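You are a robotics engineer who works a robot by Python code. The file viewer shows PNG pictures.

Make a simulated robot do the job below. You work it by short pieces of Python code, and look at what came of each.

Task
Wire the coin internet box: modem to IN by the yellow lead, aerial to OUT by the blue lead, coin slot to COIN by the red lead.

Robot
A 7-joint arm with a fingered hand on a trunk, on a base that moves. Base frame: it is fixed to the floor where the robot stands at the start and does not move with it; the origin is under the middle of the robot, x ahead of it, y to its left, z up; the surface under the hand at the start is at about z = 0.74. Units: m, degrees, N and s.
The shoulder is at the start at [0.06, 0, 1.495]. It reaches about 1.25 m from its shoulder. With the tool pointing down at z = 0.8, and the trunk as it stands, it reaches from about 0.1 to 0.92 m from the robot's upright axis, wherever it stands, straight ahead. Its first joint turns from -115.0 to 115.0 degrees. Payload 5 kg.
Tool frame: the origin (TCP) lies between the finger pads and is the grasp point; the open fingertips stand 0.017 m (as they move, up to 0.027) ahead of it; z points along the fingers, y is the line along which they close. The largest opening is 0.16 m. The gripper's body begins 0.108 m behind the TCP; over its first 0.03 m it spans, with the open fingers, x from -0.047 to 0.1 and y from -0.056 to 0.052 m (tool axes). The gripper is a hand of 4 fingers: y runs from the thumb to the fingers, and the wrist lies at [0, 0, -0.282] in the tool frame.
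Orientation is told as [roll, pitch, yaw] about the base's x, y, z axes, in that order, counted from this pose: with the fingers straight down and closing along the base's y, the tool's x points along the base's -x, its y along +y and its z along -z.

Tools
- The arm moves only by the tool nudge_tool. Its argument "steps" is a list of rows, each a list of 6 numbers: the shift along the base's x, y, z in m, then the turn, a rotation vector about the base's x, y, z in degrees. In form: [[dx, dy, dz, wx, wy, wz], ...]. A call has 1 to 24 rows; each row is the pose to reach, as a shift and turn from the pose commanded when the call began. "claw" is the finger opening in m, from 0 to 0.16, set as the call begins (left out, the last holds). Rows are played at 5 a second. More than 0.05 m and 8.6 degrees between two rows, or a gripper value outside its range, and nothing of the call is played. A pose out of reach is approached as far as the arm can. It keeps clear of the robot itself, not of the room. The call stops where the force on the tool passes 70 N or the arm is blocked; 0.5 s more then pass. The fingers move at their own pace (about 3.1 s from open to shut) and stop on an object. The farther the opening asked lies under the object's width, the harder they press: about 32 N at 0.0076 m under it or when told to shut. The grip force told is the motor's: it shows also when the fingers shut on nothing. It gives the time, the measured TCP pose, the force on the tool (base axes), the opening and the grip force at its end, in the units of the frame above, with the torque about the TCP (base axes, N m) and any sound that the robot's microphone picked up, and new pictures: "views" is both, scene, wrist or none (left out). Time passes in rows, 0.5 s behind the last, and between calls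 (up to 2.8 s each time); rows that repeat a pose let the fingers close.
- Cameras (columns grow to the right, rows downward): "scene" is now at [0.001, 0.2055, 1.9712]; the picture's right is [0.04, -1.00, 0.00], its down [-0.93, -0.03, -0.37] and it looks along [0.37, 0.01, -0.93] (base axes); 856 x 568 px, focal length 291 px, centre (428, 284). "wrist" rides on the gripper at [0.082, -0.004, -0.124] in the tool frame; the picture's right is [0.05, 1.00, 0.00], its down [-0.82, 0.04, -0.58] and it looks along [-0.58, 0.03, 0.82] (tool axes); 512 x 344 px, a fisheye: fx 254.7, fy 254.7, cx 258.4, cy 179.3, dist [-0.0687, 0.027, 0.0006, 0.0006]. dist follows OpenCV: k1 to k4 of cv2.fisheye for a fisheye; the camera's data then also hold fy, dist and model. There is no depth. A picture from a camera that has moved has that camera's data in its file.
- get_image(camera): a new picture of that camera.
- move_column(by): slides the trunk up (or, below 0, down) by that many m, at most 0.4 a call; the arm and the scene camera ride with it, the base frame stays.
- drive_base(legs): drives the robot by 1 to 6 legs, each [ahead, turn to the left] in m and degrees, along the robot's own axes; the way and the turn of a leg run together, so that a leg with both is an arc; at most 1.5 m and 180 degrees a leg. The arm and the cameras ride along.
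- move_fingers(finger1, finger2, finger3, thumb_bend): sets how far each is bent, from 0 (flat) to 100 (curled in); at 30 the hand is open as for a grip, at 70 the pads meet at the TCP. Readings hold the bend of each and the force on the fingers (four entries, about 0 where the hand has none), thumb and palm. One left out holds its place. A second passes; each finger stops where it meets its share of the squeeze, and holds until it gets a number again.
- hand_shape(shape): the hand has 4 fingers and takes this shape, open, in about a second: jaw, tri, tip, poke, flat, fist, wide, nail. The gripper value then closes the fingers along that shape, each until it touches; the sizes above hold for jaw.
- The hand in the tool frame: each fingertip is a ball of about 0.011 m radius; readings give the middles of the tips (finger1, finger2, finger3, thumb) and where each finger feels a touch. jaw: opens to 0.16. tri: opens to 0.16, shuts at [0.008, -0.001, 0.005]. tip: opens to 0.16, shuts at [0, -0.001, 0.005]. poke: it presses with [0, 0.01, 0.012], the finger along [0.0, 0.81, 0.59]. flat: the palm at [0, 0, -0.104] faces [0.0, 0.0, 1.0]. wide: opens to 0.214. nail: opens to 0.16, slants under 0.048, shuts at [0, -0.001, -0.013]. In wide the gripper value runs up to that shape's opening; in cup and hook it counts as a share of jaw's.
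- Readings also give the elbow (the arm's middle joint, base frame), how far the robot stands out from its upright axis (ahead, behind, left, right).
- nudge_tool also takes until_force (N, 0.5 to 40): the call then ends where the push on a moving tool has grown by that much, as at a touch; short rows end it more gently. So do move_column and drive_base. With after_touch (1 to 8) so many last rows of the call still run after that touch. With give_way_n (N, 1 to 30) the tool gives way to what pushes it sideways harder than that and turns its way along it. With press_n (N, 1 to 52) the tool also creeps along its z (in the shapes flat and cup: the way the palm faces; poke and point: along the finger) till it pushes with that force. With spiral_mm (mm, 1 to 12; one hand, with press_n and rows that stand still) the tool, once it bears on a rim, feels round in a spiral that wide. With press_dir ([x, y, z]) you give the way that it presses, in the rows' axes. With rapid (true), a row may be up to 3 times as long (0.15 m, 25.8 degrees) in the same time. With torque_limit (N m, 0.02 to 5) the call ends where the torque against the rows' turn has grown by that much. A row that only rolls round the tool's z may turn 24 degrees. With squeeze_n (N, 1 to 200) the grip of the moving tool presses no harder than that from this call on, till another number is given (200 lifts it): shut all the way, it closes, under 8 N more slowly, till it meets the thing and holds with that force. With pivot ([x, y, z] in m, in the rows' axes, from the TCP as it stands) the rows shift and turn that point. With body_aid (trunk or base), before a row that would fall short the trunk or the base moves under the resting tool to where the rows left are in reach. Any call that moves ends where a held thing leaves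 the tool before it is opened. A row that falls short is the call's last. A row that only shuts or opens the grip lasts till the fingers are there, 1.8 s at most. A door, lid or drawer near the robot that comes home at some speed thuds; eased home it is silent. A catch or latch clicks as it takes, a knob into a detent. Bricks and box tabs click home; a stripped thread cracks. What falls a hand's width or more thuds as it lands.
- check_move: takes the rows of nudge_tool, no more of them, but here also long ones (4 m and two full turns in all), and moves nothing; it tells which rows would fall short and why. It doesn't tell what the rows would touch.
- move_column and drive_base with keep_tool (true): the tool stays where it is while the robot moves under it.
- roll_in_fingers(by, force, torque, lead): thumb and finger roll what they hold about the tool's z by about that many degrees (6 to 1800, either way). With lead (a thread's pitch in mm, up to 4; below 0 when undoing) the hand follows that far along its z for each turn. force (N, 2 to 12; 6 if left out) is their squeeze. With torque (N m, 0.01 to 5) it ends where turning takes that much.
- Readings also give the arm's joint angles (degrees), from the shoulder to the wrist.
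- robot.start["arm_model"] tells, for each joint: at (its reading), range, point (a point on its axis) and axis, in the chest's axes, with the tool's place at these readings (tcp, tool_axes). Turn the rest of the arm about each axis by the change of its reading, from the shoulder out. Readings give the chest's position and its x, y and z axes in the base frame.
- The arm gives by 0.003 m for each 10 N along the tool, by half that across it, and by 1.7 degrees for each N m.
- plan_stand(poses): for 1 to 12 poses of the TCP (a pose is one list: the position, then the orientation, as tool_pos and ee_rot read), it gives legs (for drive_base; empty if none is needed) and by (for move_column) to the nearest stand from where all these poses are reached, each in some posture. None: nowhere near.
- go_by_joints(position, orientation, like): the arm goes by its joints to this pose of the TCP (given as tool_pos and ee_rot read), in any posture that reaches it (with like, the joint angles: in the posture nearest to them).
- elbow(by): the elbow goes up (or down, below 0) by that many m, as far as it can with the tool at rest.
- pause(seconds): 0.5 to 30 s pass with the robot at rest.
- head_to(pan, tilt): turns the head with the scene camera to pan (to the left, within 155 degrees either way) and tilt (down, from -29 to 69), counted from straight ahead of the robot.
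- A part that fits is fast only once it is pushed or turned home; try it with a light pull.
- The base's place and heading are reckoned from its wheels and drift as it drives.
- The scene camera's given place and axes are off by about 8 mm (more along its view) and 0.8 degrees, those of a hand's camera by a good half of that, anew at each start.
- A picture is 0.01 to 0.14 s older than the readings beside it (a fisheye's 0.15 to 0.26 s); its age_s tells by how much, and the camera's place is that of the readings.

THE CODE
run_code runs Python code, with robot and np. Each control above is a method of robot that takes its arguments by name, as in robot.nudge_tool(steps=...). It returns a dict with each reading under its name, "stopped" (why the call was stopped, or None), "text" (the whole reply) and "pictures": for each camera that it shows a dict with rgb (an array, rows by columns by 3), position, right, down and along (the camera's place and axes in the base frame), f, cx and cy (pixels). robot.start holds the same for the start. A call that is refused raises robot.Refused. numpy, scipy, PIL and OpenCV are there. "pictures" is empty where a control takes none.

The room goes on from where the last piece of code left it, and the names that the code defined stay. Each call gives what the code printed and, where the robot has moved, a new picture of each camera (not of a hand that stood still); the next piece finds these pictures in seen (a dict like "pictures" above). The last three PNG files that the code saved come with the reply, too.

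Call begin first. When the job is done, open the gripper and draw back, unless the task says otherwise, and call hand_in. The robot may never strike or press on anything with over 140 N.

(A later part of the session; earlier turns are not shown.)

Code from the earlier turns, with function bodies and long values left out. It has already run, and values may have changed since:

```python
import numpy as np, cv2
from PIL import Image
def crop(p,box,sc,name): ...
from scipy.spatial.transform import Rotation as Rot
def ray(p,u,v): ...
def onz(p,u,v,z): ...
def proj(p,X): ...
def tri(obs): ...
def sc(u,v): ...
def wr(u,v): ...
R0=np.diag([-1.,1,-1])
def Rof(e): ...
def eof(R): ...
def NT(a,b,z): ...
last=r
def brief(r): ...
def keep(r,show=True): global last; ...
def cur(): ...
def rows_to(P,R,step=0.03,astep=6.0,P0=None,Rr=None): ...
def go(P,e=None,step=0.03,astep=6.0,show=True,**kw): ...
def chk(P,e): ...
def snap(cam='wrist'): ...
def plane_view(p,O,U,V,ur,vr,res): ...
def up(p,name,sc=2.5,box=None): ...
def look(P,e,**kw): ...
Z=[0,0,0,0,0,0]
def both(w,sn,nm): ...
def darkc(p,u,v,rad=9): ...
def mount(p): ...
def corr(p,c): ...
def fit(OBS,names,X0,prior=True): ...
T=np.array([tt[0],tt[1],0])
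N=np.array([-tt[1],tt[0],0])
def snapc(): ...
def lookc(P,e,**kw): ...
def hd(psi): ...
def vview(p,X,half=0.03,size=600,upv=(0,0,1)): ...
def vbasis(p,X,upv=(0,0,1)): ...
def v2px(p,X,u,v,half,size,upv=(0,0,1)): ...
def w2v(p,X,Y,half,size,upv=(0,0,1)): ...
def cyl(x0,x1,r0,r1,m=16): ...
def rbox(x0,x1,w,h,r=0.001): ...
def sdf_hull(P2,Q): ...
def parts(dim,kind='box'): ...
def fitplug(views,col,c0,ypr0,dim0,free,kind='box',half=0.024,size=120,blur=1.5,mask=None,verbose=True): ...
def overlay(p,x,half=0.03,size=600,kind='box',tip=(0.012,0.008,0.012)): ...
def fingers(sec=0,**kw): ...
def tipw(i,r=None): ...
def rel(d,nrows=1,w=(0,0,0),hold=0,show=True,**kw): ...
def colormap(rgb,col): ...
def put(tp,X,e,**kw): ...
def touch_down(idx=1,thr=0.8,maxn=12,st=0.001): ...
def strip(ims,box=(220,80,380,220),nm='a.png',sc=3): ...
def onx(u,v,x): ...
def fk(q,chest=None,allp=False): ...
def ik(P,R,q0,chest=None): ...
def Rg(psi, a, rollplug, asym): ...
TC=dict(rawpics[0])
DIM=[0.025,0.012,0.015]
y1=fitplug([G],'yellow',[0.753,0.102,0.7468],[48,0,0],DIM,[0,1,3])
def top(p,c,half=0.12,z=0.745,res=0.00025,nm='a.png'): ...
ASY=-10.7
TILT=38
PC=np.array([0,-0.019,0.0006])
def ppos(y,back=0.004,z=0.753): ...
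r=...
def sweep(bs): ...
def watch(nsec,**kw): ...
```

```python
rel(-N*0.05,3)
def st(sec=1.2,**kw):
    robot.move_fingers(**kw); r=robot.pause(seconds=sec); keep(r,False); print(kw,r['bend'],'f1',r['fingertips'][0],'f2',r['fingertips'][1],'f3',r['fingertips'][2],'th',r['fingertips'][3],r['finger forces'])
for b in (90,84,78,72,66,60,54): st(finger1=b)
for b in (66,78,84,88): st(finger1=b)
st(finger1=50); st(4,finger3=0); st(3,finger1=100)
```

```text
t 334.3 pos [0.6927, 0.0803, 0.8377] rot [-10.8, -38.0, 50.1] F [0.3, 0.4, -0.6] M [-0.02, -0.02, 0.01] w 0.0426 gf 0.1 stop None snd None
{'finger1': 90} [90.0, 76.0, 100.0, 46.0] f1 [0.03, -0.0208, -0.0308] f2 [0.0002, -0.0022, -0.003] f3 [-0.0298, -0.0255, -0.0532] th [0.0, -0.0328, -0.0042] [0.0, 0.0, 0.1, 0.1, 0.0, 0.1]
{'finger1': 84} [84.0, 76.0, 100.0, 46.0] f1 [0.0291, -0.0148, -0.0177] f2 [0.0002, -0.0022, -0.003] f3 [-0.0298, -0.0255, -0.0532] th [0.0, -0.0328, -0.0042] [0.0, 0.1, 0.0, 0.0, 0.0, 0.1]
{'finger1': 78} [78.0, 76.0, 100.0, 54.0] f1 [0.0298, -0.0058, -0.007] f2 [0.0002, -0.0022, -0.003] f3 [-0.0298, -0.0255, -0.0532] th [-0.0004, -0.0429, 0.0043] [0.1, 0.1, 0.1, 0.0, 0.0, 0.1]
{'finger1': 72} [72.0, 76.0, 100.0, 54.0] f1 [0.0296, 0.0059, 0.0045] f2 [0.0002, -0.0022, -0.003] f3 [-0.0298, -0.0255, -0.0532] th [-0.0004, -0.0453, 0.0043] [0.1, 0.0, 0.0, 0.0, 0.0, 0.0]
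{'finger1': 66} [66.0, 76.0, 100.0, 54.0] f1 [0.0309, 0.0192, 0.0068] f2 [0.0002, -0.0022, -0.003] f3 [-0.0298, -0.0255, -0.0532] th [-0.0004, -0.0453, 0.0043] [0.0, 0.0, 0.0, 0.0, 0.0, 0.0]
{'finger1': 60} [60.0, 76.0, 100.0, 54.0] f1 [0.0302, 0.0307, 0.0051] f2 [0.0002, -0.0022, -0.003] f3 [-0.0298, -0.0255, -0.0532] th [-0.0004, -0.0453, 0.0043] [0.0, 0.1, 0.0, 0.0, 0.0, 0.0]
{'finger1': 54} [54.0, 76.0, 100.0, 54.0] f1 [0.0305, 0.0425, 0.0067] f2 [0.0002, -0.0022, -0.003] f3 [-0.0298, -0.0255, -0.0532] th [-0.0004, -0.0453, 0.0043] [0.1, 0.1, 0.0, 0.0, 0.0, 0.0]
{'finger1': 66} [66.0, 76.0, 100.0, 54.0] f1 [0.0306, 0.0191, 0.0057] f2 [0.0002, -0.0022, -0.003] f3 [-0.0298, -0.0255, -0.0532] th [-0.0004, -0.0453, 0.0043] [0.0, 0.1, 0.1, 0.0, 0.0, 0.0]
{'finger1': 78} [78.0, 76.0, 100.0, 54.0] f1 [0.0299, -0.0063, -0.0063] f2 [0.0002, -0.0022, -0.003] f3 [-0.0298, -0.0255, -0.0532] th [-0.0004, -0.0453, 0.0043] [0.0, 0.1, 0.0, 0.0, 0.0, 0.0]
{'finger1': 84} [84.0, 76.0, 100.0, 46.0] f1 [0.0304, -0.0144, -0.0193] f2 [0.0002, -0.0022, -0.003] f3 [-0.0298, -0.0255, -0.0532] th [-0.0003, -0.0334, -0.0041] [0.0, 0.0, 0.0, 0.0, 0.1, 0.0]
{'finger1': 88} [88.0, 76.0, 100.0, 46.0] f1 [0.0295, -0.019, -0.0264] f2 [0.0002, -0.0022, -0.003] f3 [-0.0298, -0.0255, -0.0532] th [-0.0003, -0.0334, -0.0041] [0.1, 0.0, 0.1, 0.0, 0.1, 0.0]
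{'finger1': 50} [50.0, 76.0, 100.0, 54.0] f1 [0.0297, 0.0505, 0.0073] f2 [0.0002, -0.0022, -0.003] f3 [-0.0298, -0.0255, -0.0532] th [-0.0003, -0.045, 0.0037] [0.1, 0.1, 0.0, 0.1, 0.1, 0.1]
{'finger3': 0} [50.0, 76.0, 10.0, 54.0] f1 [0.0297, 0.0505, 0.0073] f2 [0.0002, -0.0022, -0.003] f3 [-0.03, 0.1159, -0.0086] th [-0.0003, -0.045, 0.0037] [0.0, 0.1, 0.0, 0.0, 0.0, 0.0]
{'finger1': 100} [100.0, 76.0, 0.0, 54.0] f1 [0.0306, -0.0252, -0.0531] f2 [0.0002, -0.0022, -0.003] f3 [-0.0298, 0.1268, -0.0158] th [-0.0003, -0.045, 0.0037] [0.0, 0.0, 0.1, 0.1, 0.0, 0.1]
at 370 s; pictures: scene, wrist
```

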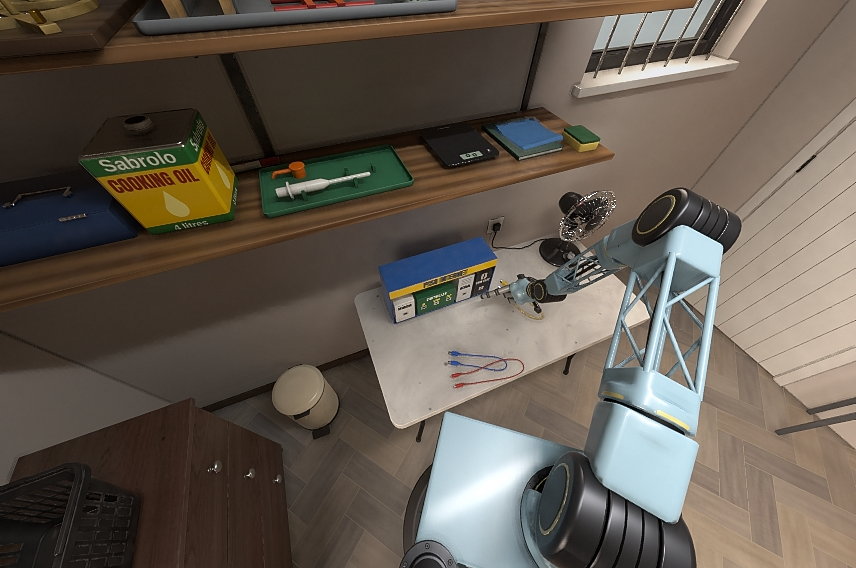

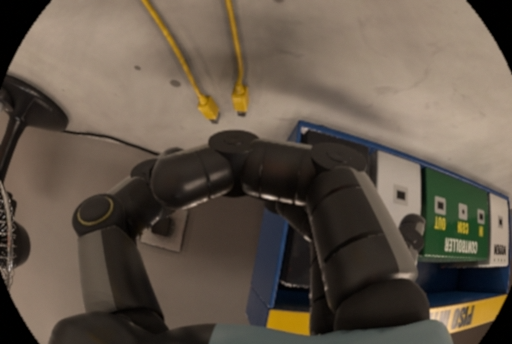

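```python
G=snapc()
ya=fitplug([G],'yellow',y1[:3]/1000,[49,0,0],DIM,[0,1,3])
Rp=Rg(ya[3],TILT,0,ASY); P=ppos(ya)-Rp@PC
for f in np.linspace(0,1,5):
    X=P+Rp@(np.array([-0.03,0.05,-0.11])*(1-f)+f*np.array([-0.03,0.1268,-0.0158])); print(round(X@N,4),round(X@T,4),round(X[2],4))
Image.fromarray(overlay(G,ya)).save('b.png')
```

```text
fit c [745.2017  98.1001 746.8   ] ypr [47.3526  0.      0.    ] dim [25. 12. 15.] rms 0.11200271815234986
0.5962 0.2971 0.847
0.61 0.28 0.826
0.6238 0.263 0.8049
0.6375 0.2459 0.7839
0.6513 0.2288 0.7628
at 370 s; pictures: b.png
```

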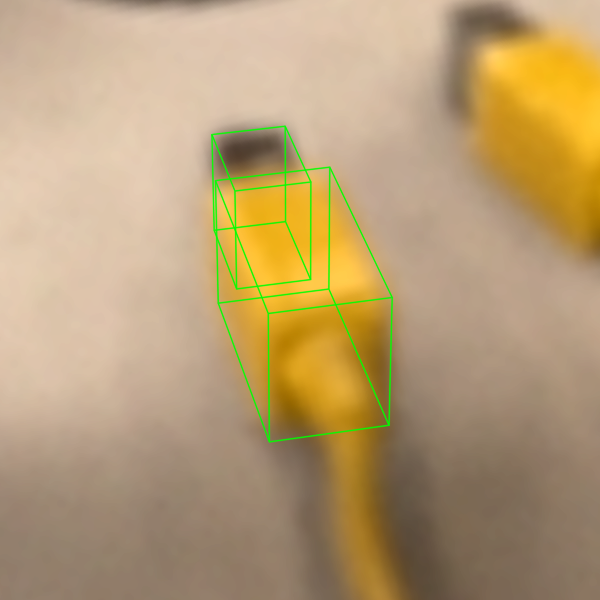

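```python
yb=ya.copy(); yb[3]=50.5
Rp=Rg(yb[3],TILT,0,ASY); yd=hd(yb[3]+90)
put(PC,ppos(yb,z=0.81)+yd*0.003-N*0.015,Rp,step=0.015); keep(robot.pause(seconds=0.5),False); G2=snapc()
yc=fitplug([G2],'yellow',ya[:3]/1000,[48,0,0],DIM,[0,1,3])
yb[:2]=(yc[:2]*2+ya[:2])/3
put(PC,ppos(yb,z=0.775)+yd*0.003,Rp,step=0.006,until_force=3)
put(PC,ppos(yb,z=0.760)+yd*0.003,Rp,step=0.004,until_force=3); print(last['finger forces'],last.get('touch'),[tipw(i) for i in (1,3)])
if max(last['finger forces'])<0.5:
    r=rel([0,0,-0.012],12,until_force=1.5); print(r['finger forces'],r.get('touch'),[tipw(i) for i in (1,3)])
keep(robot.pause(seconds=0.5)); print(last['finger forces'],last.get('touch'))
```

```text
t 370.8 pos [0.7164, 0.0997, 0.8059] rot [-10.4, -37.9, 50.6] F [-0.5, 0.7, 0.4] M [-0.01, 0.02, 0.0] w 0.0526 gf 0.1 stop None snd None
fit c [746.6292  98.4034 746.8   ] ypr [48.2323  0.      0.    ] dim [25. 12. 15.] rms 0.14044227517418356
t 373.2 pos [0.7282, 0.1124, 0.7723] rot [-10.8, -38.3, 50.3] F [0.1, -0.4, -0.8] M [-0.03, 0.04, -0.01] w 0.0526 gf 0.1 stop None snd None
t 374.5 pos [0.7273, 0.108, 0.7581] rot [-10.4, -38.0, 50.1] F [-0.5, 0.1, -0.7] M [-0.01, 0.01, 0.02] w 0.0526 gf 0.1 stop None snd None
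[0.0, 0.0, 0.1, 0.1, 0.0, 0.1] None [array([0.7271, 0.1053, 0.7606]), array([0.7601, 0.0772, 0.7618])]
t 376.8 pos [0.7274, 0.1091, 0.7512] rot [-10.6, -37.9, 50.7] F [-0.8, -0.6, 2.3] M [-0.04, -0.06, -0.02] w 0.0526 gf 1.0 stop stopped in row 9: the force on the tool changed by as much as was asked; the commanded pose now lies on the row's line, as far along as the tool got snd None
[0.1, 0.0, 0.0, 0.1, 1.9, 0.0] [None, None, None, [0.0076, -0.0491, 0.0189]] [array([0.7272, 0.1064, 0.7537]), array([0.76  , 0.0797, 0.7542])]
t 377.3 pos [0.7262, 0.1085, 0.7513] rot [-10.6, -37.8, 50.6] F [-0.3, 0.4, 0.6] M [-0.01, 0.01, 0.0] w 0.0511 gf 0.1 stop None snd None
[0.1, 0.0, 0.0, 0.0, 0.1, 0.0] None
at 377 s; pictures: scene, wrist
```

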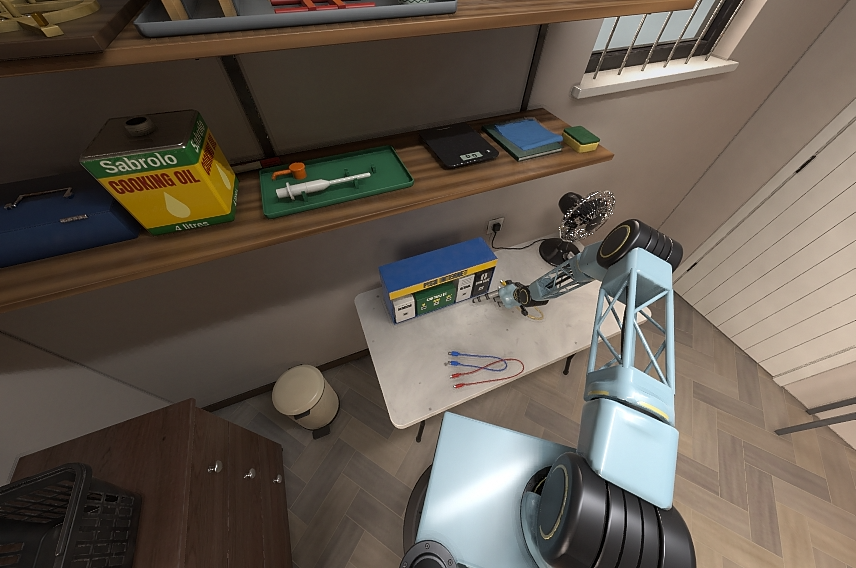

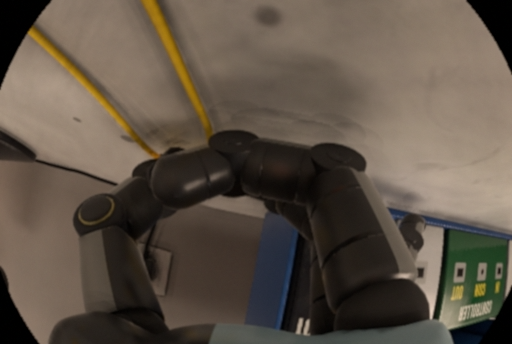

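```python
r=rel(-yd*0.002+np.array([0,0,0.0005]),2,squeeze_n=14)
def fs(r=None):
    r=r or last
    f=np.array(r['fingertips']); d=f[1]-f[3]
    print(' bend',r['bend'],'ff',r['finger forces'],'f2',f[1],'th',f[3],'dist',round(np.linalg.norm(d),4),'ang',round(np.degrees(np.arctan2(d[2],d[1])),1),'touch',r.get('touch'),'gf',r['gripper_force'],'F',r['contact_force'])
keep(robot.move_fingers(thumb_bend=57),False); fs()
keep(robot.move_fingers(thumb_bend=69,finger2=79),False); fs()
keep(robot.pause(seconds=1.5),False); fs(); print([tipw(i) for i in (1,3)])
```

```text
t 378.0 pos [0.7276, 0.1083, 0.7524] rot [-10.4, -37.8, 50.5] F [-0.6, 0.2, 0.6] M [-0.02, 0.03, -0.01] w 0.0524 gf 0.2 stop None snd None
 bend [100.0, 76.0, 0.0, 57.0] ff [0.0, 0.2, 0.0, 0.1, 0.7, 0.1] f2 [ 0.0002 -0.0022 -0.003 ] th [-0.0002 -0.0368  0.0033] dist 0.0352 ang -10.3 touch [None, None, None, [0.0054, -0.0366, 0.0129]] gf 0.2 F [-0.9, 0.4, 0.0]
 bend [100.0, 79.0, 0.0, 63.0] ff [0.0, 2.1, 0.0, 0.1, 8.3, 0.0] f2 [ 0.     -0.0073 -0.0092] th [ 0.     -0.0374  0.0083] dist 0.0348 ang -30.2 touch [None, [0.0018, -0.0138, 0.0019], None, [0.0058, -0.0391, 0.0175]] gf 5.1 F [-1.1, -1.4, 5.9]
 bend [100.0, 79.0, 0.0, 63.0] ff [0.0, 2.5, 0.0, 0.0, 8.8, 0.1] f2 [-0.0003 -0.0074 -0.0069] th [ 0.0002 -0.0365  0.0087] dist 0.033 ang -28.2 touch [None, [0.0009, -0.0138, 0.002], None, [0.0063, -0.0381, 0.0171]] gf 5.5 F [-2.1, -1.7, 5.5]
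[array([0.7296, 0.0992, 0.7628]), array([0.7576, 0.0835, 0.7549])]
at 382 s; pictures: scene, wrist
```

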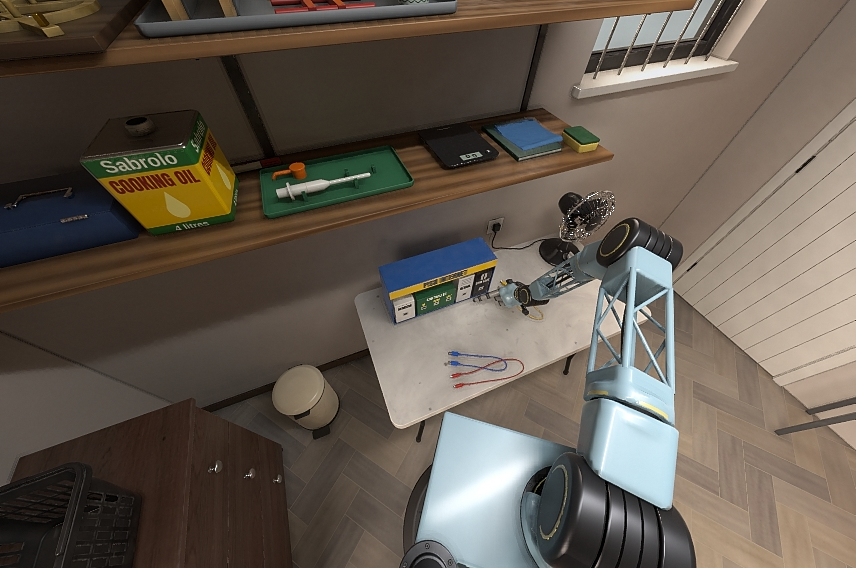

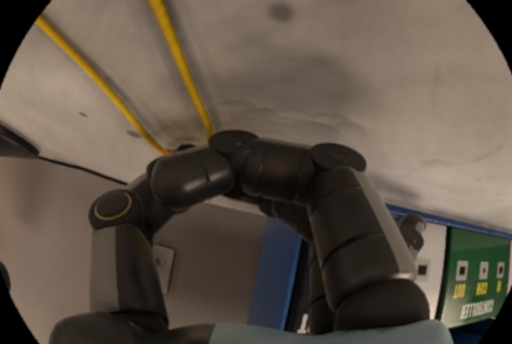

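```python
keep(robot.move_fingers(thumb_bend=53),False); fs()
keep(robot.move_fingers(finger2=76),False); fs()
r=rel([0,0,0.004],2); fs()
r=rel([0,0,0.05]-N*0.012,6); 
if r['stopped']: r=rel([0,0,0.05]-N*0.012,6)
keep(robot.pause(seconds=0.5),False); G=snapc()
ya=fitplug([G],'yellow',yb[:3]/1000,[49,0,0],DIM,[0,1,3])
Image.fromarray(overlay(G,ya)).save('b.png')
```

```text
bend [100.0, 79.0, 0.0, 51.0] ff [0.0, 0.1, 0.0, 0.0, 0.1, 0.0] f2 [-0.0002 -0.0073 -0.009 ] th [ 0.0006 -0.0548  0.0058] dist 0.0498 ang -17.3 touch None gf 0.0 F [-0.6, -0.3, -1.3]
 bend [100.0, 76.0, 0.0, 52.0] ff [0.0, 0.1, 0.0, 0.0, 0.1, 0.1] f2 [-0.0001 -0.0025 -0.0024] th [-0.0002 -0.0473  0.004 ] dist 0.0453 ang -8.1 touch None gf 0.1 F [-0.7, -0.5, -0.4]
t 385.6 pos [0.7281, 0.1084, 0.7554] rot [-10.4, -37.7, 50.5] F [0.0, 0.3, -0.6] M [-0.01, 0.0, -0.01] w 0.053 gf 0.1 stop None snd None
 bend [100.0, 76.0, 0.0, 52.0] ff [0.0, 0.0, 0.0, 0.0, 0.0, 0.1] f2 [ 0.0002 -0.0015 -0.0033] th [-0.0002 -0.0473  0.004 ] dist 0.0464 ang -9.1 touch None gf 0.1 F [0.0, 0.3, -0.6]
t 387.3 pos [0.72, 0.1005, 0.806] rot [-10.4, -37.7, 50.5] F [0.0, -0.4, 0.0] M [-0.02, -0.03, 0.02] w 0.053 gf 0.1 stop None snd None
fit c [750.2165  98.4327 746.8   ] ypr [52.8518  0.      0.    ] dim [25. 12. 15.] rms 0.13093399591555038
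at 388 s; pictures: scene, wrist, b.png
```

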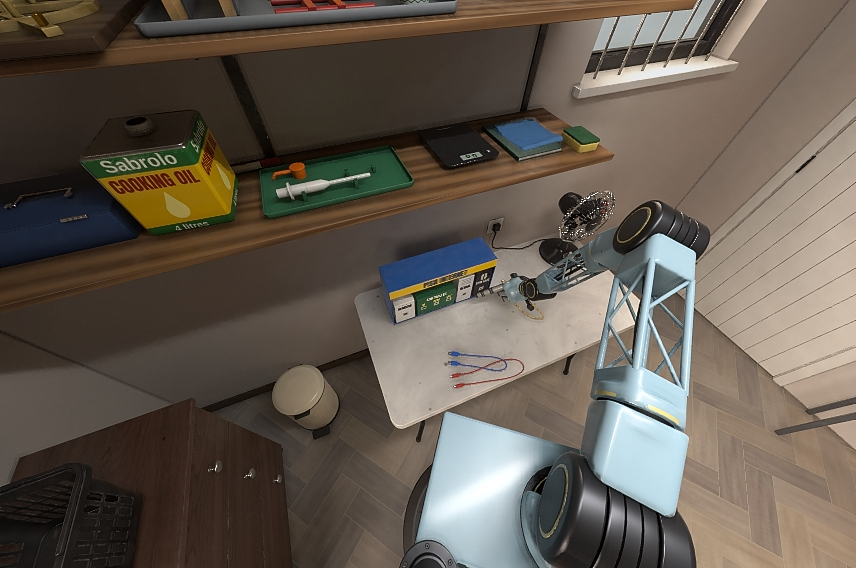

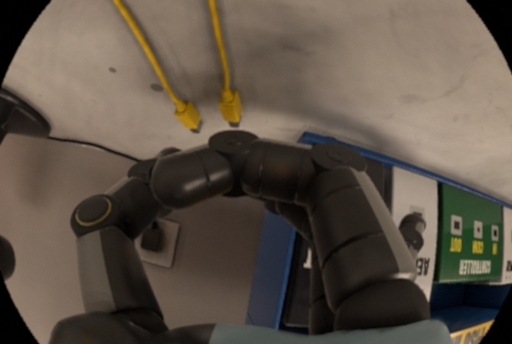

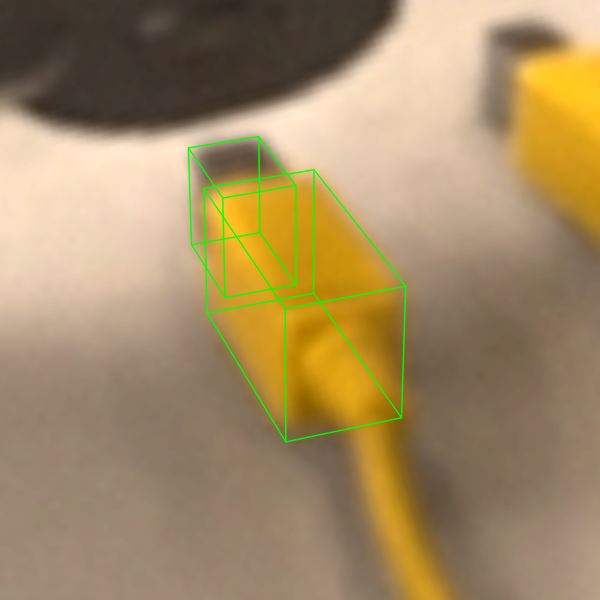

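```python
ASY=-13
yb=ya.copy(); yb[3]=52
Rp=Rg(yb[3],TILT,0,ASY); yd=hd(yb[3]+90)
keep(robot.move_fingers(thumb_bend=54),False)
put(PC,ppos(yb,z=0.775)+yd*0.003,Rp,step=0.006,until_force=3)
put(PC,ppos(yb,z=0.759)+yd*0.003,Rp,step=0.004,until_force=3); fs()
def seat(thr=0.4,st=0.0007):
    for i in range(14):
        if max(last['finger forces'])>thr: break
        rel([0,0,-st],show=False)
    fs(); print('  balls',[tipw(i) for i in (1,3)])
seat()
r=rel(-yd*0.004+np.array([0,0,0.0012]),3); fs(); print('  balls',[tipw(i) for i in (1,3)])
for b in (57,59,61,63):
    keep(robot.move_fingers(thumb_bend=b),False); fs(); print('  balls',[tipw(i) for i in (1,3)])
    if last['finger forces'][1]>2.5: break
```

```text
t 390.5 pos [0.7331, 0.11, 0.7714] rot [-12.9, -38.1, 51.8] F [0.3, 0.3, 0.7] M [-0.02, 0.03, 0.0] w 0.0526 gf 0.0 stop None snd None
t 391.7 pos [0.7334, 0.1082, 0.7546] rot [-13.4, -37.9, 52.5] F [0.5, -0.1, 0.4] M [-0.01, -0.02, 0.03] w 0.0526 gf 0.1 stop None snd None
 bend [100.0, 76.0, 0.0, 54.0] ff [0.0, 0.1, 0.1, 0.1, 0.1, 0.0] f2 [ 0.0002 -0.0015 -0.0033] th [ 0.0005 -0.045   0.0044] dist 0.0442 ang -10.0 touch None gf 0.1 F [0.5, -0.1, 0.4]
 bend [100.0, 76.0, 0.0, 54.0] ff [0.0, 0.1, 0.0, 0.1, 2.7, 0.0] f2 [ 0.0002 -0.0015 -0.0033] th [-0.0004 -0.044   0.0033] dist 0.043 ang -8.8 touch [None, None, None, [0.0079, -0.0502, 0.0182]] gf 1.5 F [1.5, -0.1, 3.3]
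  balls [array([0.7323, 0.106 , 0.752 ]), array([0.7654, 0.0787, 0.7553])]
t 398.2 pos [0.7352, 0.107, 0.749] rot [-13.6, -37.8, 52.6] F [0.9, 0.3, 0.3] M [-0.04, -0.04, 0.01] w 0.0528 gf 0.8 stop None snd None
 bend [100.0, 76.0, 0.0, 54.0] ff [0.1, 0.0, 0.0, 0.0, 0.5, 0.1] f2 [ 0.0002 -0.0015 -0.0033] th [ 0.0006 -0.0456  0.0042] dist 0.0447 ang -9.7 touch [None, None, None, [0.0077, -0.0506, 0.0177]] gf 0.8 F [0.9, 0.3, 0.3]
  balls [array([0.7343, 0.1047, 0.7517]), array([0.7684, 0.0759, 0.7539])]
 bend [100.0, 76.0, 0.0, 53.0] ff [0.1, 0.1, 0.0, 0.0, 0.1, 0.0] f2 [ 0.0003 -0.0033 -0.0031] th [-0.0004 -0.0478  0.0049] dist 0.0452 ang -10.2 touch None gf 0.0 F [0.5, 1.1, -0.5]
  balls [array([0.736 , 0.1032, 0.7518]), array([0.7712, 0.0749, 0.7544])]
 bend [100.0, 75.0, 0.0, 61.0] ff [0.0, 3.2, 0.1, 0.1, 9.1, 0.0] f2 [ 0.0001 -0.0007 -0.0023] th [ 0.0002 -0.033   0.0048] dist 0.0331 ang -12.4 touch [None, [0.0003, -0.0088, -0.0002], None, [0.0055, -0.0319, 0.0132]] gf 6.1 F [-1.3, -0.1, 6.4]
  balls [array([0.7333, 0.1053, 0.7535]), array([0.7592, 0.0848, 0.7542])]
at 401 s; pictures: scene, wrist
```

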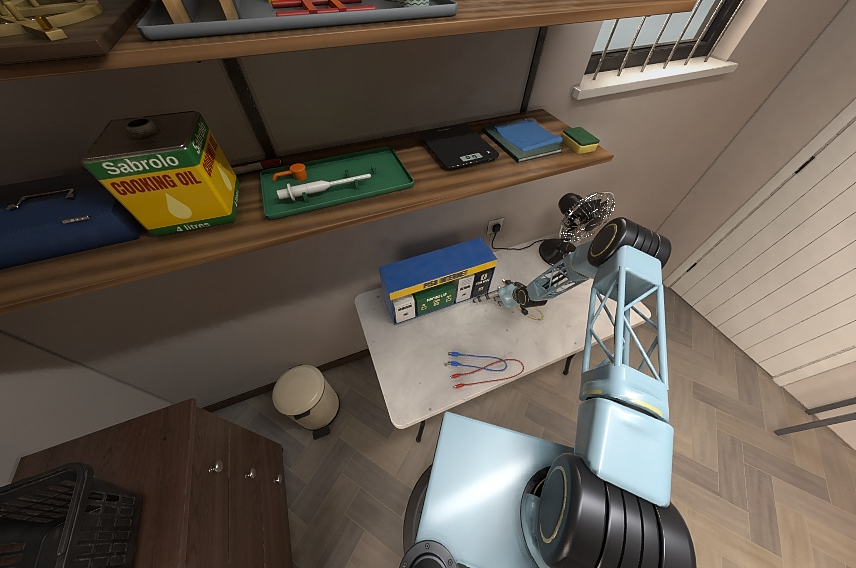

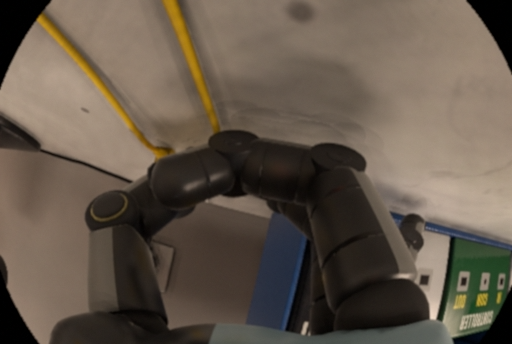

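```python
r=rel([0,0,0.004],4); fs()
r=rel([0,0,0.008],4); fs()
keep(robot.pause(seconds=1),False); fs()
```

```text
t 404.5 pos [0.7355, 0.1065, 0.7531] rot [-13.5, -37.8, 52.5] F [-0.2, 0.6, 0.4] M [-0.04, -0.01, 0.02] w 0.05 gf 1.0 stop None snd None
 bend [100.0, 76.0, 0.0, 59.0] ff [0.0, 0.8, 0.0, 0.1, 0.9, 0.1] f2 [-0.0003 -0.0009 -0.0026] th [-0.0004 -0.0351  0.0042] dist 0.0349 ang -11.2 touch [None, [0.0002, -0.0106, -0.0022], None, [0.0001, -0.0226, 0.003]] gf 1.0 F [-0.2, 0.6, 0.4]
t 405.3 pos [0.7357, 0.1062, 0.7534] rot [-13.5, -37.8, 52.5] F [0.1, 0.8, 0.1] M [0.01, 0.0, 0.04] w 0.0508 gf 1.0 stop stopped in row 1: the held thing left the tool; the commanded pose is now the measured one snd None
 bend [100.0, 77.0, 0.0, 57.0] ff [0.0, 0.7, 0.0, 0.0, 0.7, 0.0] f2 [-0.0007 -0.0037 -0.0044] th [ 0.0006 -0.0376  0.0037] dist 0.0349 ang -13.4 touch [None, [0.0004, -0.0141, -0.0019], None, [0.0004, -0.0268, 0.0002]] gf 1.0 F [0.1, 0.8, 0.1]
 bend [100.0, 76.0, 0.0, 59.0] ff [0.0, 0.9, 0.0, 0.0, 0.9, 0.0] f2 [-0.0002 -0.0007 -0.0025] th [-0.0003 -0.036   0.0044] dist 0.036 ang -11.1 touch [None, [-0.0007, -0.011, 0.0003], None, [-0.0002, -0.023, 0.0021]] gf 1.1 F [0.4, -0.7, 0.5]
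at 406 s; pictures: scene, wrist
```

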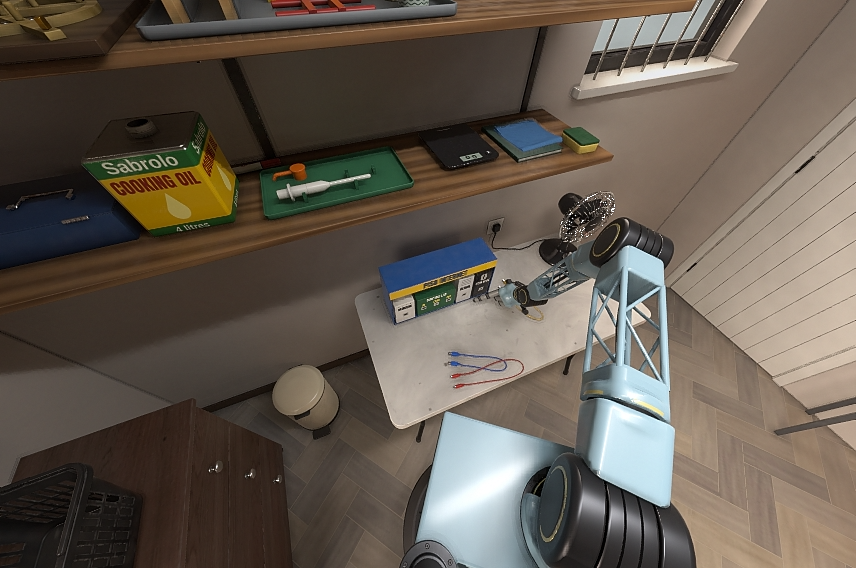

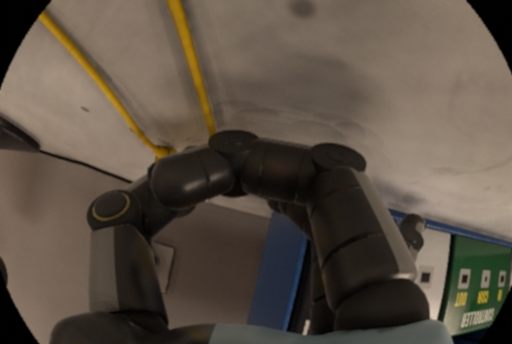

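```python
for f,b in ((77,62),(78,65),(79,68)):
    keep(robot.move_fingers(finger2=f,thumb_bend=b),False); fs()
    keep(robot.pause(seconds=0.7),False); fs()
    if min(last['finger forces'][1],last['finger forces'][4])<0.5: break
```

```text
bend [100.0, 78.0, 0.0, 59.0] ff [0.0, 2.8, 0.0, 0.1, 2.8, 0.1] f2 [ 0.0001 -0.0063 -0.0055] th [-0.0008 -0.0373  0.0058] dist 0.033 ang -20.0 touch [None, [0.0001, -0.0129, 0.002], None, [0.0, -0.0267, 0.0023]] gf 3.2 F [1.2, 0.1, 0.1]
 bend [100.0, 78.0, 0.0, 59.0] ff [0.0, 2.8, 0.0, 0.0, 2.8, 0.0] f2 [ 0.0001 -0.0063 -0.0055] th [-0.0008 -0.0373  0.0058] dist 0.033 ang -20.0 touch [None, [-0.0002, -0.0139, 0.0002], None, [0.0007, -0.0271, 0.0018]] gf 2.0 F [0.3, 0.1, -0.3]
 bend [100.0, 76.0, 0.0, 62.0] ff [0.0, 4.8, 0.1, 0.1, 5.0, 0.0] f2 [-0.0005  0.0004 -0.0042] th [-0.0007 -0.0306  0.0054] dist 0.0325 ang -17.2 touch [None, [0.0003, -0.0078, -0.0008], None, [0.0002, -0.0207, 0.0027]] gf 5.0 F [0.9, -0.7, 0.5]
 bend [100.0, 76.0, 0.0, 62.0] ff [0.1, 5.0, 0.1, 0.0, 5.1, 0.0] f2 [ 0.0001 -0.0002 -0.0049] th [-0.0007 -0.0306  0.0054] dist 0.0321 ang -18.7 touch [None, [0.0, -0.0083, -0.0024], None, [0.0002, -0.0213, 0.0029]] gf 5.1 F [-0.5, -0.4, 0.4]
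 bend [100.0, 76.0, 0.0, 64.0] ff [0.0, 5.2, 0.0, 0.0, 8.0, 0.0] f2 [ 0.0011 -0.0003 -0.0042] th [ 0.0001 -0.0295  0.0064] dist 0.0311 ang -20.0 touch [None, [0.0002, -0.0065, 0.0011], None, [0.0031, -0.0254, 0.01]] gf 6.4 F [-0.7, 0.1, 2.2]
 bend [100.0, 76.0, 0.0, 64.0] ff [0.1, 5.3, 0.1, 0.0, 8.1, 0.0] f2 [-0.0003  0.0004 -0.0049] th [ 0.0001 -0.0295  0.0064] dist 0.032 ang -20.7 touch [None, [0.0001, -0.008, -0.0002], None, [0.0036, -0.0252, 0.0092]] gf 6.2 F [-0.1, -0.9, 1.7]
at 412 s; pictures: scene, wrist
```

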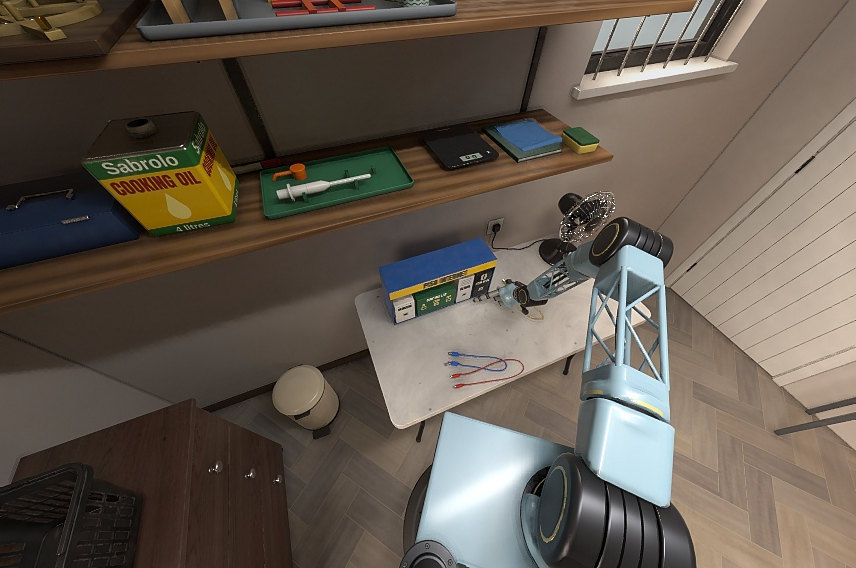

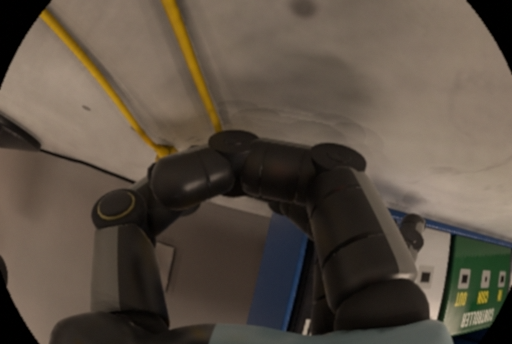

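```python
def relc(d,nrows,**kw):
    p0=cur()[0]; tgt=p0+np.array(d)
    for i in range(4):
        r=go(tgt,None,step=np.linalg.norm(d)/nrows+1e-9,**kw); fs()
        if not(r['stopped'] and 'held thing' in r['stopped'] and min(r['finger forces'][1],r['finger forces'][4])>0.5): break
    return r
relc([0,0,0.01],5)
relc(np.array([0,0,0.055])-N*0.05,12)
if min(last['finger forces'][1],last['finger forces'][4])>0.5:
    keep(robot.move_fingers(finger1=20),False); fs()
    keep(robot.pause(seconds=3.5),False); fs()
G=snapc(); crop(G,(120,80,380,260),5,'a.png')
```

```text
t 413.0 pos [0.7349, 0.1068, 0.7642] rot [-13.5, -37.7, 52.5] F [0.1, 0.2, 0.6] M [0.0, -0.02, 0.01] w 0.0521 gf 5.0 stop None snd None
 bend [100.0, 76.0, 0.0, 64.0] ff [0.0, 5.5, 0.1, 0.0, 5.5, 0.1] f2 [-0.0003  0.0004 -0.0049] th [ 0.0001 -0.0295  0.0064] dist 0.032 ang -20.7 touch [None, [-0.0002, -0.0075, -0.0013], None, [-0.0007, -0.0198, 0.0022]] gf 5.0 F [0.1, 0.2, 0.6]
t 415.9 pos [0.6958, 0.0748, 0.8179] rot [-13.5, -37.7, 52.5] F [1.0, 0.8, -0.3] M [-0.01, 0.0, -0.01] w 0.0521 gf 5.7 stop None snd None
 bend [100.0, 76.0, 0.0, 64.0] ff [0.0, 5.5, 0.0, 0.0, 5.4, 0.0] f2 [-0.0003  0.0004 -0.0049] th [ 0.0001 -0.0295  0.0064] dist 0.032 ang -20.7 touch [None, [-0.0001, -0.008, 0.0003], None, [0.0002, -0.0197, 0.0031]] gf 5.7 F [1.0, 0.8, -0.3]
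 bend [89.0, 76.0, 0.0, 64.0] ff [0.0, 5.5, 0.1, 0.1, 5.5, 0.0] f2 [-0.0003  0.0004 -0.0049] th [ 0.0001 -0.0295  0.0064] dist 0.032 ang -20.7 touch [None, [-0.0004, -0.0076, -0.0011], None, [-0.0001, -0.0197, 0.0035]] gf 5.4 F [0.7, -0.7, -0.2]
 bend [87.0, 76.0, 0.0, 64.0] ff [0.0, 5.4, 0.0, 0.0, 5.5, 0.0] f2 [-0.0003  0.0004 -0.0049] th [ 0.0001 -0.0295  0.0064] dist 0.032 ang -20.7 touch [None, [0.0004, -0.0085, -0.0007], None, [0.0003, -0.0198, 0.0035]] gf 5.2 F [0.3, 0.6, -0.3]
at 421 s; pictures: scene, wrist, a.png
```

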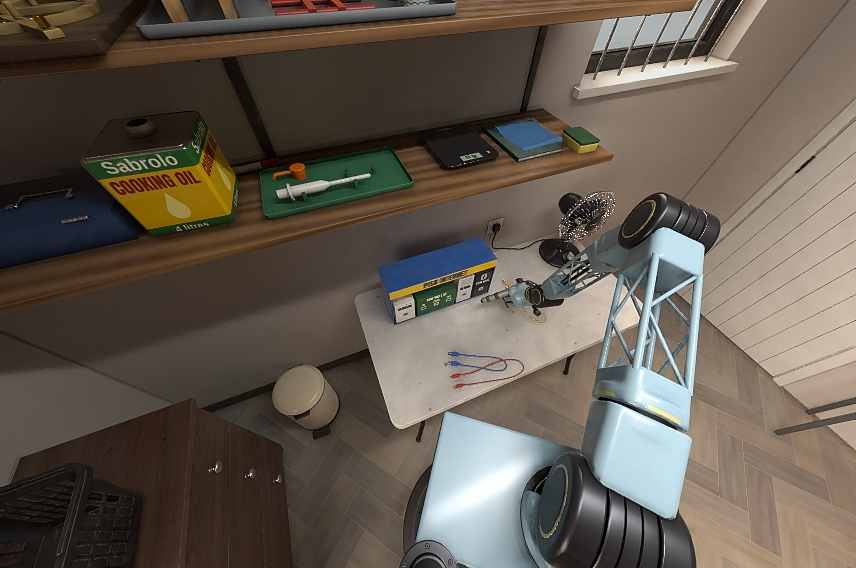

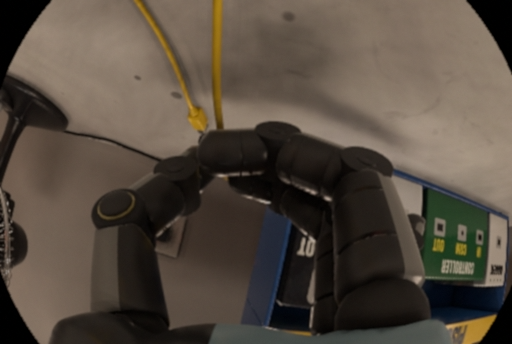

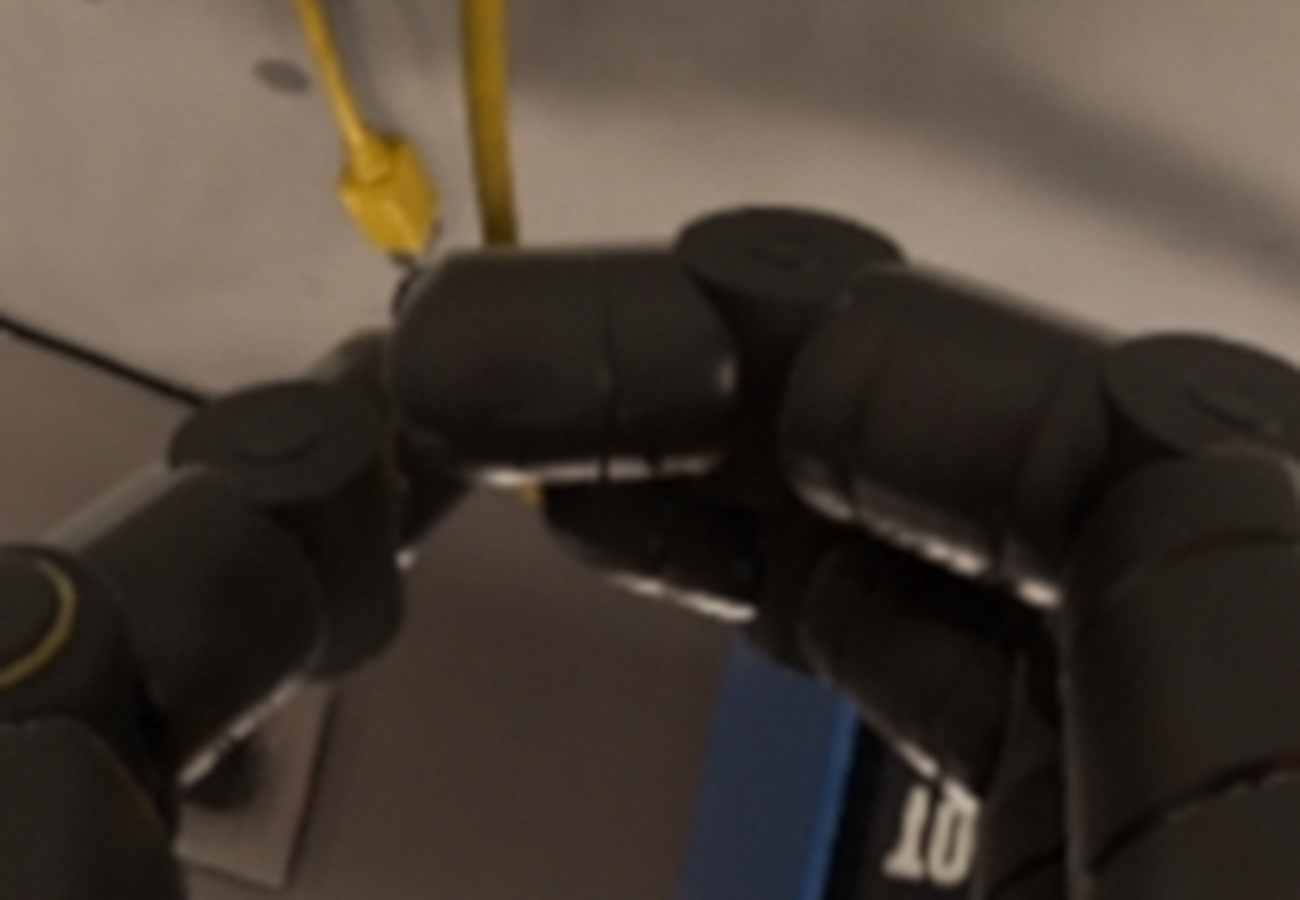

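```python
for i in range(5):
    keep(robot.move_fingers(finger1=20),False); fs(); print(last['fingertips'][0],last['stopped'])
    if last['bend'][0]<25 or last['finger forces'][0]>1: break
keep(robot.pause(seconds=0.7),False); fs()
G=snapc(); crop(G,(120,80,380,260),5,'a.png')
```

```text
bend [78.0, 76.0, 0.0, 64.0] ff [0.0, 5.4, 0.0, 0.1, 5.5, 0.0] f2 [-0.0003  0.0004 -0.0049] th [ 0.0001 -0.0295  0.0064] dist 0.032 ang -20.7 touch [None, [0.0004, -0.007, -0.0008], None, [0.0007, -0.0204, 0.0033]] gf 5.4 F [0.1, -0.1, -0.5]
[0.0305, 0.0021, -0.0157] None
 bend [66.0, 76.0, 0.0, 64.0] ff [0.0, 5.5, 0.1, 0.0, 5.5, 0.0] f2 [-0.0003  0.0004 -0.0049] th [ 0.0001 -0.0295  0.0064] dist 0.032 ang -20.7 touch [None, [0.0003, -0.0082, 0.0006], None, [0.0007, -0.0199, 0.0038]] gf 5.3 F [-0.3, -0.3, -0.6]
[0.0301, 0.0237, -0.0037] None
 bend [53.0, 76.0, 0.0, 64.0] ff [0.1, 5.5, 0.0, 0.0, 5.5, 0.0] f2 [-0.0003  0.0004 -0.0049] th [ 0.0001 -0.0295  0.0064] dist 0.032 ang -20.7 touch [None, [0.0005, -0.0083, -0.0004], None, [-0.0003, -0.0196, 0.0029]] gf 5.2 F [-0.1, 1.4, -1.1]
[0.03, 0.0465, 0.0017] None
 bend [46.0, 76.0, 0.0, 64.0] ff [0.1, 5.5, 0.0, 0.0, 5.4, 0.0] f2 [-0.0003  0.0004 -0.0049] th [ 0.0001 -0.0295  0.0064] dist 0.032 ang -20.7 touch [None, [0.0007, -0.0082, -0.0004], None, [0.0002, -0.0193, 0.0033]] gf 5.5 F [0.4, 0.7, -0.4]
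[0.0302, 0.0588, 0.0032] None
 bend [42.0, 76.0, 0.0, 64.0] ff [0.0, 5.5, 0.0, 0.1, 5.4, 0.0] f2 [-0.0003  0.0004 -0.0049] th [ 0.0001 -0.0295  0.0064] dist 0.032 ang -20.7 touch [None, [0.0003, -0.0078, 0.0002], None, [0.0005, -0.0199, 0.0035]] gf 5.5 F [0.0, 0.1, -0.1]
[0.03, 0.068, 0.0051] None
 bend [41.0, 76.0, 0.0, 64.0] ff [0.0, 5.5, 0.0, 0.0, 5.5, 0.0] f2 [-0.0003  0.0004 -0.0049] th [ 0.0001 -0.0295  0.0064] dist 0.032 ang -20.7 touch [None, [0.0001, -0.0085, 0.0003], None, [0.0, -0.0205, 0.0026]] gf 5.0 F [0.0, 0.0, 0.0]
at 427 s; pictures: scene, wrist, a.png
```

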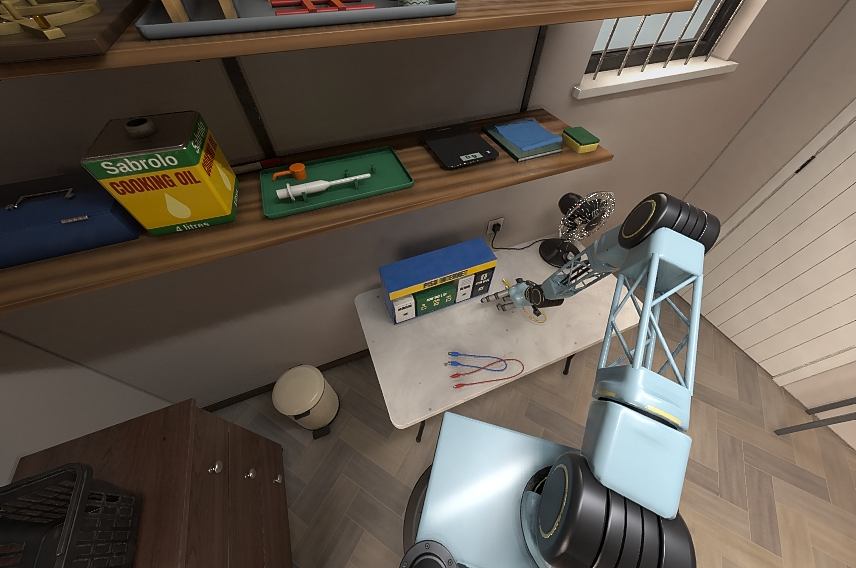

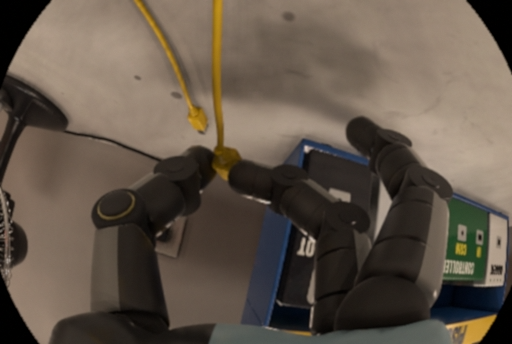

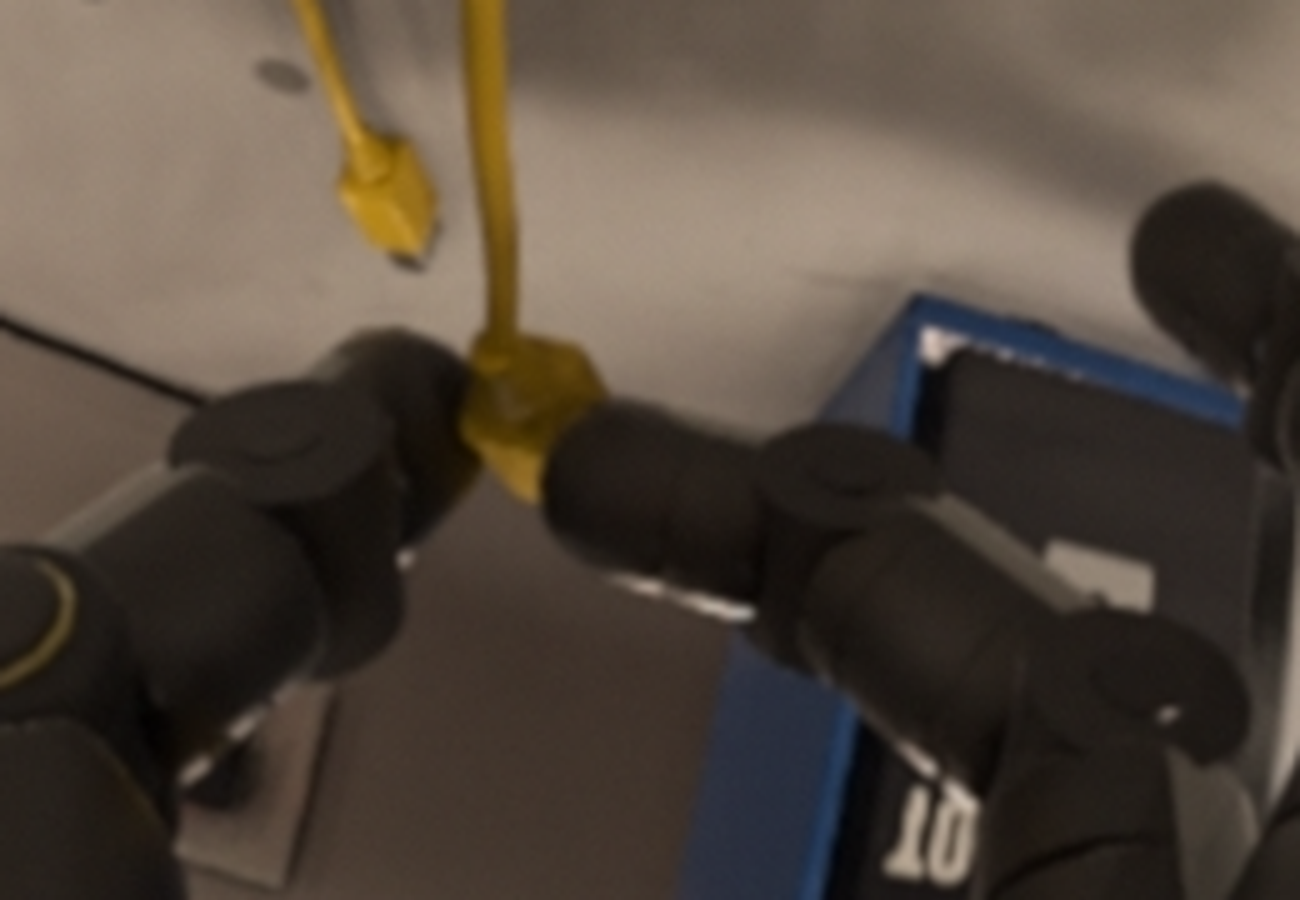

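```python
keep(robot.nudge_tool(steps=[Z],squeeze_n=26),False); fs()
keep(robot.move_fingers(finger2=80,thumb_bend=70),False); fs()
keep(robot.pause(seconds=1),False); fs()
def toolpic(nimg=3):
    ims=[snap()['rgb'].astype(float) for i in range(nimg)]
    q=dict(TC); q['rgb']=np.mean(ims,0).astype(np.uint8); return q
def plugpose(u):
    # u: centre (mm, tool), pinch angle, tilt, yaw error
    Rh=(Rot.from_euler('y',-u[4],degrees=True)*Rot.from_euler('x',u[3],degrees=True)).as_matrix()@R0  # tool->plug
    Rpl=Rh.T@Rot.from_euler('z',u[5],degrees=True).as_matrix()
    return np.array(u[:3])/1000,Rpl
def guess(r=None,a=38,back=0.004,drop=0.006):
    r=r or last; f=np.array(r['fingertips']); d=f[1]-f[3]; ang=np.degrees(np.arctan2(d[2],d[1]))
    m=f[3]+d*0.52; m[0]=0
    c,Rpl=plugpose([0,0,0,ang,a,0]); c=m+Rpl[:,0]*back-Rpl[:,2]*drop
    return np.array(list(c*1000)+[ang,a,0.])
def drawplug(q,u,X=None,half=0.03,size=900,gain=2.6,kind='box',dim=None,draw=True):
    dim=dim or DIM
    c,R=plugpose(u); X=np.array([0,-0.015,0.002]) if X is None else X; upv=(-1,0,0)
    im=vview(q,X,half,size,upv).astype(float); im=np.clip(255*(im/255*gain)**0.8,0,255).astype(np.uint8)
    if not draw: return im
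    segs=[(-dim[0]/2,dim[0]/2,dim[1],dim[2],kind,(0,255,0)),(dim[0]/2,dim[0]/2+(0.012 if kind=='box' else 0.009),0.008 if kind=='box' else 0.0055,0.0117,kind,(0,255,255)),(-dim[0]/2-0.011,-dim[0]/2,0,0,'boot',(255,0,255))]
    for x0,x1,w,h,kd,col in segs:
        if kd=='box': P=np.array([[a,b*w/2,d*h/2] for a in(x0,x1) for b,d in((1,1),(1,-1),(-1,-1),(-1,1))]);m=4
        elif kd=='boot': P=cyl(x0,x1,0.003,0.0047);m=16
        else: P=cyl(x0,x1,w/2,w/2);m=16
        p2=w2v(q,X,c+P@R.T,half,size,upv)
        for i in range(m):
            for a,b in ((i,(i+1)%m),(m+i,m+(i+1)%m))+(((i,m+i),) if (m==4 or i%8==0) else ()):
                cv2.line(im,tuple(np.round(p2[a]*16).astype(int)),tuple(np.round(p2[b]*16).astype(int)),col,1,cv2.LINE_AA,4)
    return im
Q=toolpic(); u0=guess(); print(u0)
Image.fromarray(np.hstack([drawplug(Q,u0,size=800,half=0.025,draw=False),drawplug(Q,u0,size=800,half=0.025)])).save('a.png')
```

```text
bend [38.0, 77.0, 0.0, 64.0] ff [0.0, 7.7, 0.0, 0.0, 7.7, 0.0] f2 [-0.0005 -0.0007 -0.0049] th [ 0.0003 -0.0314  0.0067] dist 0.0328 ang -20.7 touch [None, [-0.0001, -0.0082, 0.0021], None, [-0.0001, -0.0219, 0.0037]] gf 7.4 F [-0.1, 0.3, 0.0]
 bend [32.0, 75.0, 0.0, 66.0] ff [0.0, 12.6, 0.0, 0.1, 12.6, 0.1] f2 [ 0.0005  0.0014 -0.0046] th [-0.0001 -0.027   0.008 ] dist 0.0311 ang -23.9 touch [None, [-0.0002, -0.0041, 0.0021], None, [-0.0006, -0.0178, 0.0041]] gf 12.6 F [-0.9, -0.5, -0.2]
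 bend [31.0, 75.0, 0.0, 66.0] ff [0.0, 12.5, 0.0, 0.0, 12.6, 0.1] f2 [ 0.0005  0.0014 -0.0046] th [-0.0001 -0.027   0.008 ] dist 0.0311 ang -23.9 touch [None, [-0.0004, -0.0038, 0.0023], None, [-0.0003, -0.0184, 0.0042]] gf 12.6 F [0.7, 0.2, -0.1]
[  0.5419  -9.3159   8.0209 -23.925   38.       0.    ]
at 430 s; pictures: scene, wrist, a.png
```

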